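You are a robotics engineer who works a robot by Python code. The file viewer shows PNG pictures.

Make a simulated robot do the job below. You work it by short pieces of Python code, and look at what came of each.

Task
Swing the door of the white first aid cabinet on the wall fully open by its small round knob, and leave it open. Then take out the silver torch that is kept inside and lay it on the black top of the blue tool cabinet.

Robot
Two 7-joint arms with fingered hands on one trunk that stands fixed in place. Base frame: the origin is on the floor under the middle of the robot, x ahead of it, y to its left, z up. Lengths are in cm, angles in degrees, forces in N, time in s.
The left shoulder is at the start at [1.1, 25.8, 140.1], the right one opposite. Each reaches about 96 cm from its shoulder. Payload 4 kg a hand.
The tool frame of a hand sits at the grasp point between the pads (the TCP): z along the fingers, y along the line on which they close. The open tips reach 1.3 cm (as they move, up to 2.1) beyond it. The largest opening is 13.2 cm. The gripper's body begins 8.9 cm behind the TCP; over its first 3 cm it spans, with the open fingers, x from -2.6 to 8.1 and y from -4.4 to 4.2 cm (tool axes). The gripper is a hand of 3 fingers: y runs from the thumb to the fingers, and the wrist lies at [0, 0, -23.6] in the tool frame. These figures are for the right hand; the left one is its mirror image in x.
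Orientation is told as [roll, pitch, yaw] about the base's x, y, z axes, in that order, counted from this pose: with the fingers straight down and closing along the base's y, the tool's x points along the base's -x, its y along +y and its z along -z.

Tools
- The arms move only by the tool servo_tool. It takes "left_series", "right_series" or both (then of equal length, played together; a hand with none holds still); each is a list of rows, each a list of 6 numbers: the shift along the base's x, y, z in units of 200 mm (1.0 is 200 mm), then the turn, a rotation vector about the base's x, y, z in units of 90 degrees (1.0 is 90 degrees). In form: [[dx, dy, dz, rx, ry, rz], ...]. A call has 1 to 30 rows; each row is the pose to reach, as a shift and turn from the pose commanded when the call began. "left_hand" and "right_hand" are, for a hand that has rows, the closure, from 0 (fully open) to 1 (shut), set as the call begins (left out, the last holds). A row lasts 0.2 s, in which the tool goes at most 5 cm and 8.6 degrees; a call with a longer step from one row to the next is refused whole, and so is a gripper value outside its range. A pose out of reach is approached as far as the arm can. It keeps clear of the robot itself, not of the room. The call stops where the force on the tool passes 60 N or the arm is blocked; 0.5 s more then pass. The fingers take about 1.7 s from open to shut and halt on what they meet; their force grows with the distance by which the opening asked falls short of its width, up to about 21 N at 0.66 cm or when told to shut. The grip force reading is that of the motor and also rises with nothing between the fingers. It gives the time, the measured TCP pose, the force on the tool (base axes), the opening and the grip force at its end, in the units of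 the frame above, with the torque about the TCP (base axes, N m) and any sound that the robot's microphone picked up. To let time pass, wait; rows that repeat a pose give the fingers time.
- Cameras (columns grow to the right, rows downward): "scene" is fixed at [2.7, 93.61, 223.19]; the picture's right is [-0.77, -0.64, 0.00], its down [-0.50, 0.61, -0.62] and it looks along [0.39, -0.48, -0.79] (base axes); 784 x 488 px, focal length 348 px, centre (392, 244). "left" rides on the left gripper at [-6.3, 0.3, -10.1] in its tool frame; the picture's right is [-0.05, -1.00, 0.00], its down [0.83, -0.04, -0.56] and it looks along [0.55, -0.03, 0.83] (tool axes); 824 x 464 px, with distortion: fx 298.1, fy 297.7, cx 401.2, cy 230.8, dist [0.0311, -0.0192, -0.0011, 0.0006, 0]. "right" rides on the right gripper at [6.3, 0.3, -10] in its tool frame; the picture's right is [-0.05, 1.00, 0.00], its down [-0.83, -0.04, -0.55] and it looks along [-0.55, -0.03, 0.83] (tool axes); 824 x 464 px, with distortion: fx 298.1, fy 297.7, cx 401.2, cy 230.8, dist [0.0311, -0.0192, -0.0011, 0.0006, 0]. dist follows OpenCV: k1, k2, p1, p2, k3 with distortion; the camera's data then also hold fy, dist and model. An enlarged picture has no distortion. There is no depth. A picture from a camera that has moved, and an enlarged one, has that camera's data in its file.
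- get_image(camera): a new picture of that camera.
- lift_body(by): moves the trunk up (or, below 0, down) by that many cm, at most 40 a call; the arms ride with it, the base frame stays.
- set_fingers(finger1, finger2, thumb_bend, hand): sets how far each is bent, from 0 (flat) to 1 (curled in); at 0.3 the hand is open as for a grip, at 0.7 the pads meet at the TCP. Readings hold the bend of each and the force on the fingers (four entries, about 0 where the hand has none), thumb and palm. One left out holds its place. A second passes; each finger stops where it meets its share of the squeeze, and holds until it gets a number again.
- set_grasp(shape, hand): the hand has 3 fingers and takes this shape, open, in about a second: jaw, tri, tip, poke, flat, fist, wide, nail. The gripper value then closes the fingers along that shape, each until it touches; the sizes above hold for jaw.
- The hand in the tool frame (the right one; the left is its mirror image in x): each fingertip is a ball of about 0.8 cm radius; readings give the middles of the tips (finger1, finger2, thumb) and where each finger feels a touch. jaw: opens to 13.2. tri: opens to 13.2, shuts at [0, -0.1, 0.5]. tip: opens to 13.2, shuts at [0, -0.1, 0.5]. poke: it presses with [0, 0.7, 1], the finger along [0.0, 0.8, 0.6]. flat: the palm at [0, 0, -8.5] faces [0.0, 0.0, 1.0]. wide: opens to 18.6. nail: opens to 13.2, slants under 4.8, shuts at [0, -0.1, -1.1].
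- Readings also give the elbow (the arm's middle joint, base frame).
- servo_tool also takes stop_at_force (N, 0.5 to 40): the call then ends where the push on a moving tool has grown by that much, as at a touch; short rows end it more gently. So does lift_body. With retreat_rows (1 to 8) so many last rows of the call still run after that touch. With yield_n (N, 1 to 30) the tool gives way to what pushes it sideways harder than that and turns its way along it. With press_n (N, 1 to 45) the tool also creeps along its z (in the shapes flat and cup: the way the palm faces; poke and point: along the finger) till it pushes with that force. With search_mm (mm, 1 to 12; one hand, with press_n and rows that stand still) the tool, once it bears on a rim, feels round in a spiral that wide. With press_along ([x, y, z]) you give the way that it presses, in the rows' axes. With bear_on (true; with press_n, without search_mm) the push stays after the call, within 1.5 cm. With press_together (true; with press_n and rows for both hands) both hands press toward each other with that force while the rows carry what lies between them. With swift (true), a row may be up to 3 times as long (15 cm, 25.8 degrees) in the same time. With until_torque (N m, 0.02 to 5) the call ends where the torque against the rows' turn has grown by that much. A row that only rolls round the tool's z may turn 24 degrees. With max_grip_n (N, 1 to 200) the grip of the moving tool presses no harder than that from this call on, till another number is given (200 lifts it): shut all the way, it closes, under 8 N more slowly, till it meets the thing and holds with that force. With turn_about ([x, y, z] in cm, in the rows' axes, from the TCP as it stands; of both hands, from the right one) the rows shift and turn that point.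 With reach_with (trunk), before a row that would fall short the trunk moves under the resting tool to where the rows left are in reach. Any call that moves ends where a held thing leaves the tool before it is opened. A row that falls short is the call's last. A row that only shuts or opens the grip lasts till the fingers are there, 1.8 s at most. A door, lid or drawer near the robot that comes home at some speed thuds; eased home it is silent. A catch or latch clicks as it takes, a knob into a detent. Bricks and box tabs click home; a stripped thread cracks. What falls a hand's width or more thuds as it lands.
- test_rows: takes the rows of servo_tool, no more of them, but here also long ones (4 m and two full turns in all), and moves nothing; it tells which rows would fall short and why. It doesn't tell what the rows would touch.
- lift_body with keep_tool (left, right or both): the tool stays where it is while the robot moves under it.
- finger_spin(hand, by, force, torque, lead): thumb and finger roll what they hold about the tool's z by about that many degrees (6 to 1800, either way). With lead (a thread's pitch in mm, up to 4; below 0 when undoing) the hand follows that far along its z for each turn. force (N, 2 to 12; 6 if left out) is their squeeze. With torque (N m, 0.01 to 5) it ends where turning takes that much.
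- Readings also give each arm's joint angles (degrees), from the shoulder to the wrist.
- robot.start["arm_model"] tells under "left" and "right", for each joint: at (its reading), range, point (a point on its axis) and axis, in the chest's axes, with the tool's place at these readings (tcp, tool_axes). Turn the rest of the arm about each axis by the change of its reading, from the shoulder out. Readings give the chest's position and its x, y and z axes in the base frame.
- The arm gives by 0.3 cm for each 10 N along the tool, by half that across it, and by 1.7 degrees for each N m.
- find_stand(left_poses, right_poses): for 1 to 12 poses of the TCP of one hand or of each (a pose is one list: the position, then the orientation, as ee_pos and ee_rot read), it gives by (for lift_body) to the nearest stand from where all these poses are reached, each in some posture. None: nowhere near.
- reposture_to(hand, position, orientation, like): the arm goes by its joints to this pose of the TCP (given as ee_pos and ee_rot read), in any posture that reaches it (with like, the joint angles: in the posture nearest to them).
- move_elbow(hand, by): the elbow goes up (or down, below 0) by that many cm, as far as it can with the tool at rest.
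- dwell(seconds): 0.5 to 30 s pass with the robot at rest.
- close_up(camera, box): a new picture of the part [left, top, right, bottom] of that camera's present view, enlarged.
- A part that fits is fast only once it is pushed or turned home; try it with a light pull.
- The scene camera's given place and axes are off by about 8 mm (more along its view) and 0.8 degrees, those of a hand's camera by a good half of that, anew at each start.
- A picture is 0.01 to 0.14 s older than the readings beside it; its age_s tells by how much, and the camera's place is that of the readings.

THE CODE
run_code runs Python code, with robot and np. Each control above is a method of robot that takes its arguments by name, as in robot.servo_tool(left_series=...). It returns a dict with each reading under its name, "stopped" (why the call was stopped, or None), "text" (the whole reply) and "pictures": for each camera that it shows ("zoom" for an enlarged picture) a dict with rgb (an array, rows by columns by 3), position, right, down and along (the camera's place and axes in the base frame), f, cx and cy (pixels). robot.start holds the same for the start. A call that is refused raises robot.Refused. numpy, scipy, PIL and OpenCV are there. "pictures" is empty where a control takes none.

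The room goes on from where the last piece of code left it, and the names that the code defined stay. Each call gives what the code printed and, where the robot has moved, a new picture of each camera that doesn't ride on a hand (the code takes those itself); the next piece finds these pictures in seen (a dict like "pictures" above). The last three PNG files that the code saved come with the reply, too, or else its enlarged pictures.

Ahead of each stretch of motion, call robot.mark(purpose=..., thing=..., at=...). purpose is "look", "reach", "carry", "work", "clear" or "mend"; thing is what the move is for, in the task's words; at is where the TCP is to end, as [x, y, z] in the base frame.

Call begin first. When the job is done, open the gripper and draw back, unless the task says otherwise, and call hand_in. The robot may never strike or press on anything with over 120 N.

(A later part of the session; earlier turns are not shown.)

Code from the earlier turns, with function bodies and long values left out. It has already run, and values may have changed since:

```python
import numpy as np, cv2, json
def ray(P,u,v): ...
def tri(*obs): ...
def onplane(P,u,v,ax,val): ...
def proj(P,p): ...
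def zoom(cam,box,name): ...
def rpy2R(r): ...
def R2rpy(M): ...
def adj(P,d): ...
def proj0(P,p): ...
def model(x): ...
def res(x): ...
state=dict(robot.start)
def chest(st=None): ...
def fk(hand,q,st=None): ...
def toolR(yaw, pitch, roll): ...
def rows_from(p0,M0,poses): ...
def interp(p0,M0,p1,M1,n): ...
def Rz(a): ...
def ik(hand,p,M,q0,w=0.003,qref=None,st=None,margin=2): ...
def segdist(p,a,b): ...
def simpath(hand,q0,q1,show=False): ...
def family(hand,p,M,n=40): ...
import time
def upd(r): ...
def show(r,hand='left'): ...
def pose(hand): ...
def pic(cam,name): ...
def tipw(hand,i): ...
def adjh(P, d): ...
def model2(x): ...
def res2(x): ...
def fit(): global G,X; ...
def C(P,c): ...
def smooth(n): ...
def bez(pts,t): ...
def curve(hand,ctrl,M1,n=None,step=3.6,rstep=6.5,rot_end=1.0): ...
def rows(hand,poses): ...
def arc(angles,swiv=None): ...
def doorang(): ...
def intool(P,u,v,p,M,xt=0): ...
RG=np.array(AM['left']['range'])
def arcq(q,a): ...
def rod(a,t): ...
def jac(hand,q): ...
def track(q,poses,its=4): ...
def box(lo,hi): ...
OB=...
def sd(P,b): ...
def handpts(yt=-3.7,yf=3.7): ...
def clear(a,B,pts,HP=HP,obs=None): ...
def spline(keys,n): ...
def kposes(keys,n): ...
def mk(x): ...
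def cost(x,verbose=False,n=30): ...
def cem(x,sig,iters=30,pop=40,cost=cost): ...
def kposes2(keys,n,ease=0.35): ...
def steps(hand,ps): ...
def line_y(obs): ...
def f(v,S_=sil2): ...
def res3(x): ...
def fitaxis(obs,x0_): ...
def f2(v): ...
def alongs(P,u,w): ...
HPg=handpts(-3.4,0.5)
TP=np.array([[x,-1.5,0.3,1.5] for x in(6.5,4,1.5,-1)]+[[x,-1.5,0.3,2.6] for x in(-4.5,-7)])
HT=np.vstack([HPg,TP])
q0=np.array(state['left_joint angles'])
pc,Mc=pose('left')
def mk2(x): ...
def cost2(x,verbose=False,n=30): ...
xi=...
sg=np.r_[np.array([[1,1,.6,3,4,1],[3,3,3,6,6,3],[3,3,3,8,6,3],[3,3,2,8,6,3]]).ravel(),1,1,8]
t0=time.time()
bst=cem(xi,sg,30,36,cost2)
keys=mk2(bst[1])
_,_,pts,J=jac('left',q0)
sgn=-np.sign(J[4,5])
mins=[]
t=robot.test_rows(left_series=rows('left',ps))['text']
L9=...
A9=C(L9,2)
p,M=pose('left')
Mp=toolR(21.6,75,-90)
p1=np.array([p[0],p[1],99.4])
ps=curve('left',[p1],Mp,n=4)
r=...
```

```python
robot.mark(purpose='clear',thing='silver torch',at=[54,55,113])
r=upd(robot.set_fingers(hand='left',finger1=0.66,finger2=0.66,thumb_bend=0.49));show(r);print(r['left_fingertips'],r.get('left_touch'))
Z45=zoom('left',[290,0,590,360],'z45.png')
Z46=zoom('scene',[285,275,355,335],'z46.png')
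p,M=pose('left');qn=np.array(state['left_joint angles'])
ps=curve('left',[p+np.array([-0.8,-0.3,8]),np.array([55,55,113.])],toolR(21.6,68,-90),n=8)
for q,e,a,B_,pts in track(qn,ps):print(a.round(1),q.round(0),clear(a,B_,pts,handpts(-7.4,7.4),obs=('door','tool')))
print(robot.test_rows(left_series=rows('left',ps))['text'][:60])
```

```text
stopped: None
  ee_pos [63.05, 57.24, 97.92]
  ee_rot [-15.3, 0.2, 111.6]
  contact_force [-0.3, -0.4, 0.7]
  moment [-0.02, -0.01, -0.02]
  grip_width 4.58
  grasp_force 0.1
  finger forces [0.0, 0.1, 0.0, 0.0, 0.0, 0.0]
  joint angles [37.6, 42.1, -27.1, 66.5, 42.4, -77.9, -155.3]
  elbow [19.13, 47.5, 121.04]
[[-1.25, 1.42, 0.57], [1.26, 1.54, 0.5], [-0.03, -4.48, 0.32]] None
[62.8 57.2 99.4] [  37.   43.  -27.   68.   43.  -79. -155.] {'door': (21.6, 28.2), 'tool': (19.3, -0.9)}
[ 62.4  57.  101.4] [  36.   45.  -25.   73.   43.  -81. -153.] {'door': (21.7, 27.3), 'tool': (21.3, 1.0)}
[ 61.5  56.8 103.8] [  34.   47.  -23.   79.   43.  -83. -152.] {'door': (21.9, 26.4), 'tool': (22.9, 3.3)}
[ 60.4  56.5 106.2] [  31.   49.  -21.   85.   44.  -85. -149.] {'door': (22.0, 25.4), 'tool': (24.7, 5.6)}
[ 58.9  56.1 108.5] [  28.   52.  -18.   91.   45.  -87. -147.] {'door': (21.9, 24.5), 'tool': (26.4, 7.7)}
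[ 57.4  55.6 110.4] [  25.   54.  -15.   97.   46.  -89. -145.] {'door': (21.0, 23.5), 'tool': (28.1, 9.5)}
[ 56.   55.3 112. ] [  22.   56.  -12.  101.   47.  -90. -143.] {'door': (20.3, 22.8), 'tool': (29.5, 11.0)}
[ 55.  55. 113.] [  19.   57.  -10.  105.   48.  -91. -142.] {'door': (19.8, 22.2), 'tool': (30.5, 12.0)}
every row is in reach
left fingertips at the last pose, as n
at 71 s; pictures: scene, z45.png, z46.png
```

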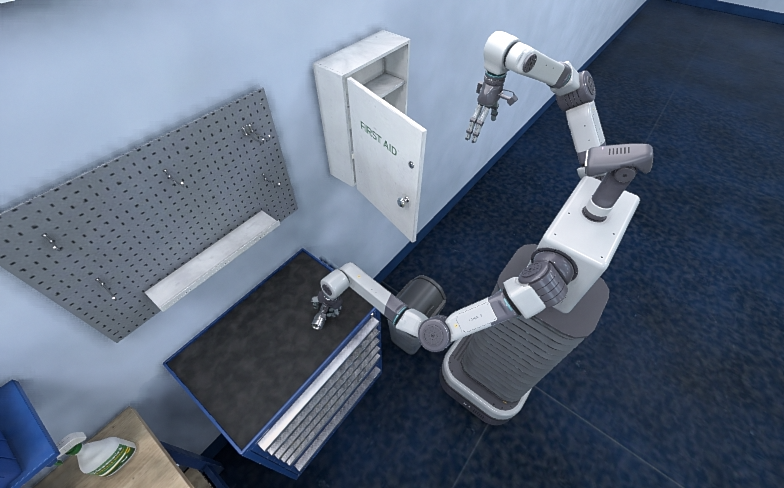

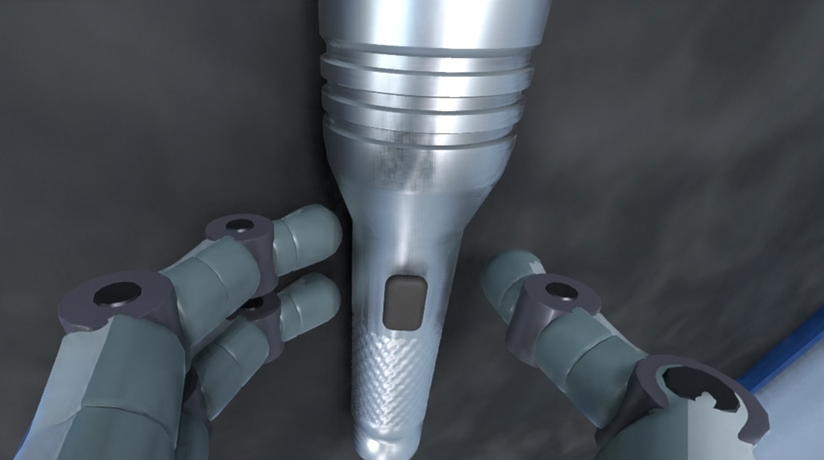

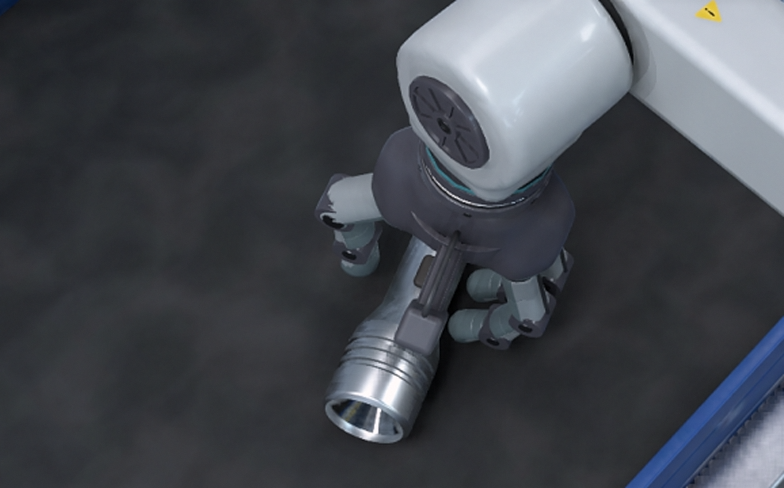

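```python
robot.mark(purpose='clear',thing='silver torch',at=[55,55,113])
r=upd(robot.servo_tool(left_series=rows('left',ps),left_hand=0.0));show(r)
Z47=zoom('scene',[285,275,355,335],'z47.png')
Z48=zoom('scene',[305,20,445,250],'z48.png')
L10=pic('left','l10.png')
```

```text
stopped: None
  ee_pos [54.91, 54.96, 113.04]
  ee_rot [-21.7, -0.3, 111.9]
  contact_force [0.9, 0.6, 0.9]
  moment [0.0, -0.01, -0.02]
  grip_width 13.22
  grasp_force 0.0
  finger forces [0.0, 0.1, 0.1, 0.0, 0.1, 0.0]
  joint angles [19.3, 57.4, -9.7, 104.9, 47.9, -91.5, -142.0]
  elbow [10.26, 54.24, 123.3]
at 73 s; pictures: scene, z47.png, z48.png, l10.png
```

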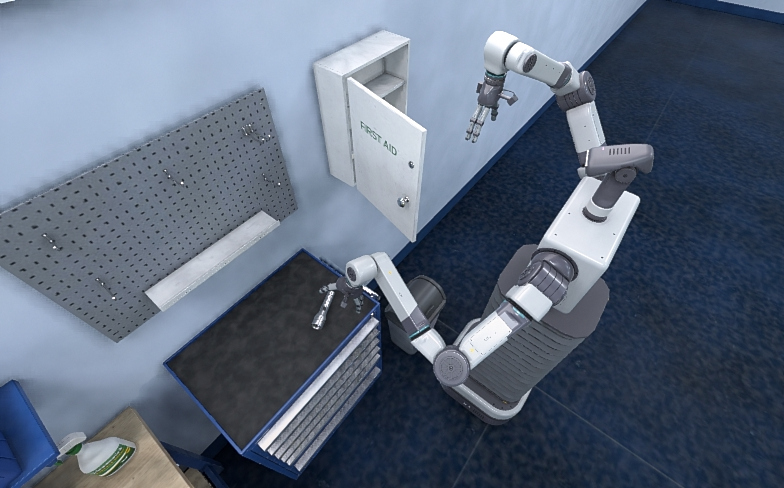

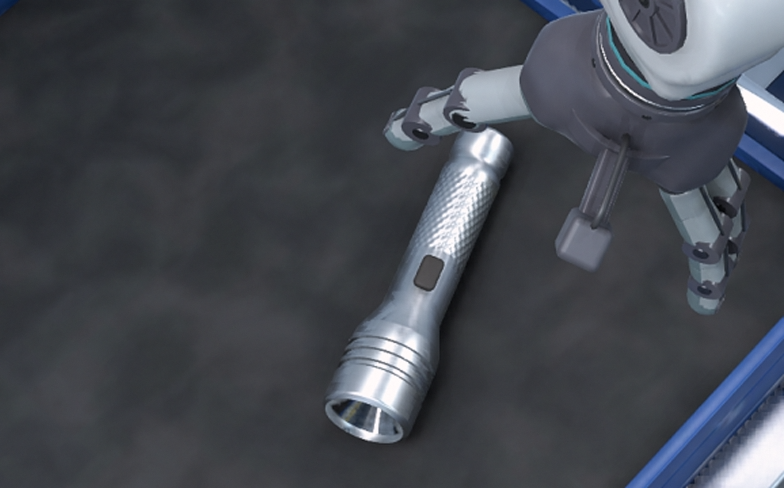

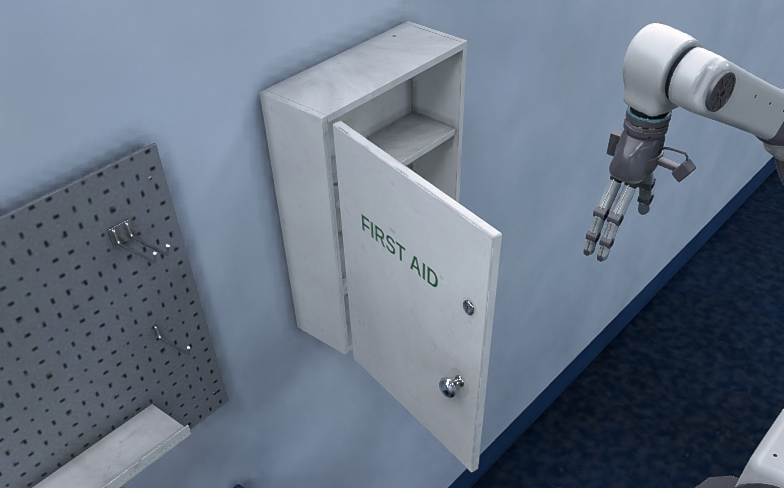

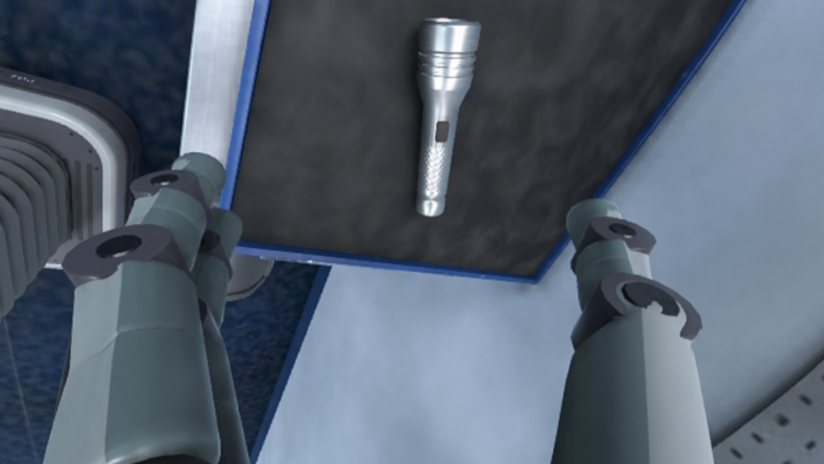

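Request:
hand_in()

```text
Handed in.
```

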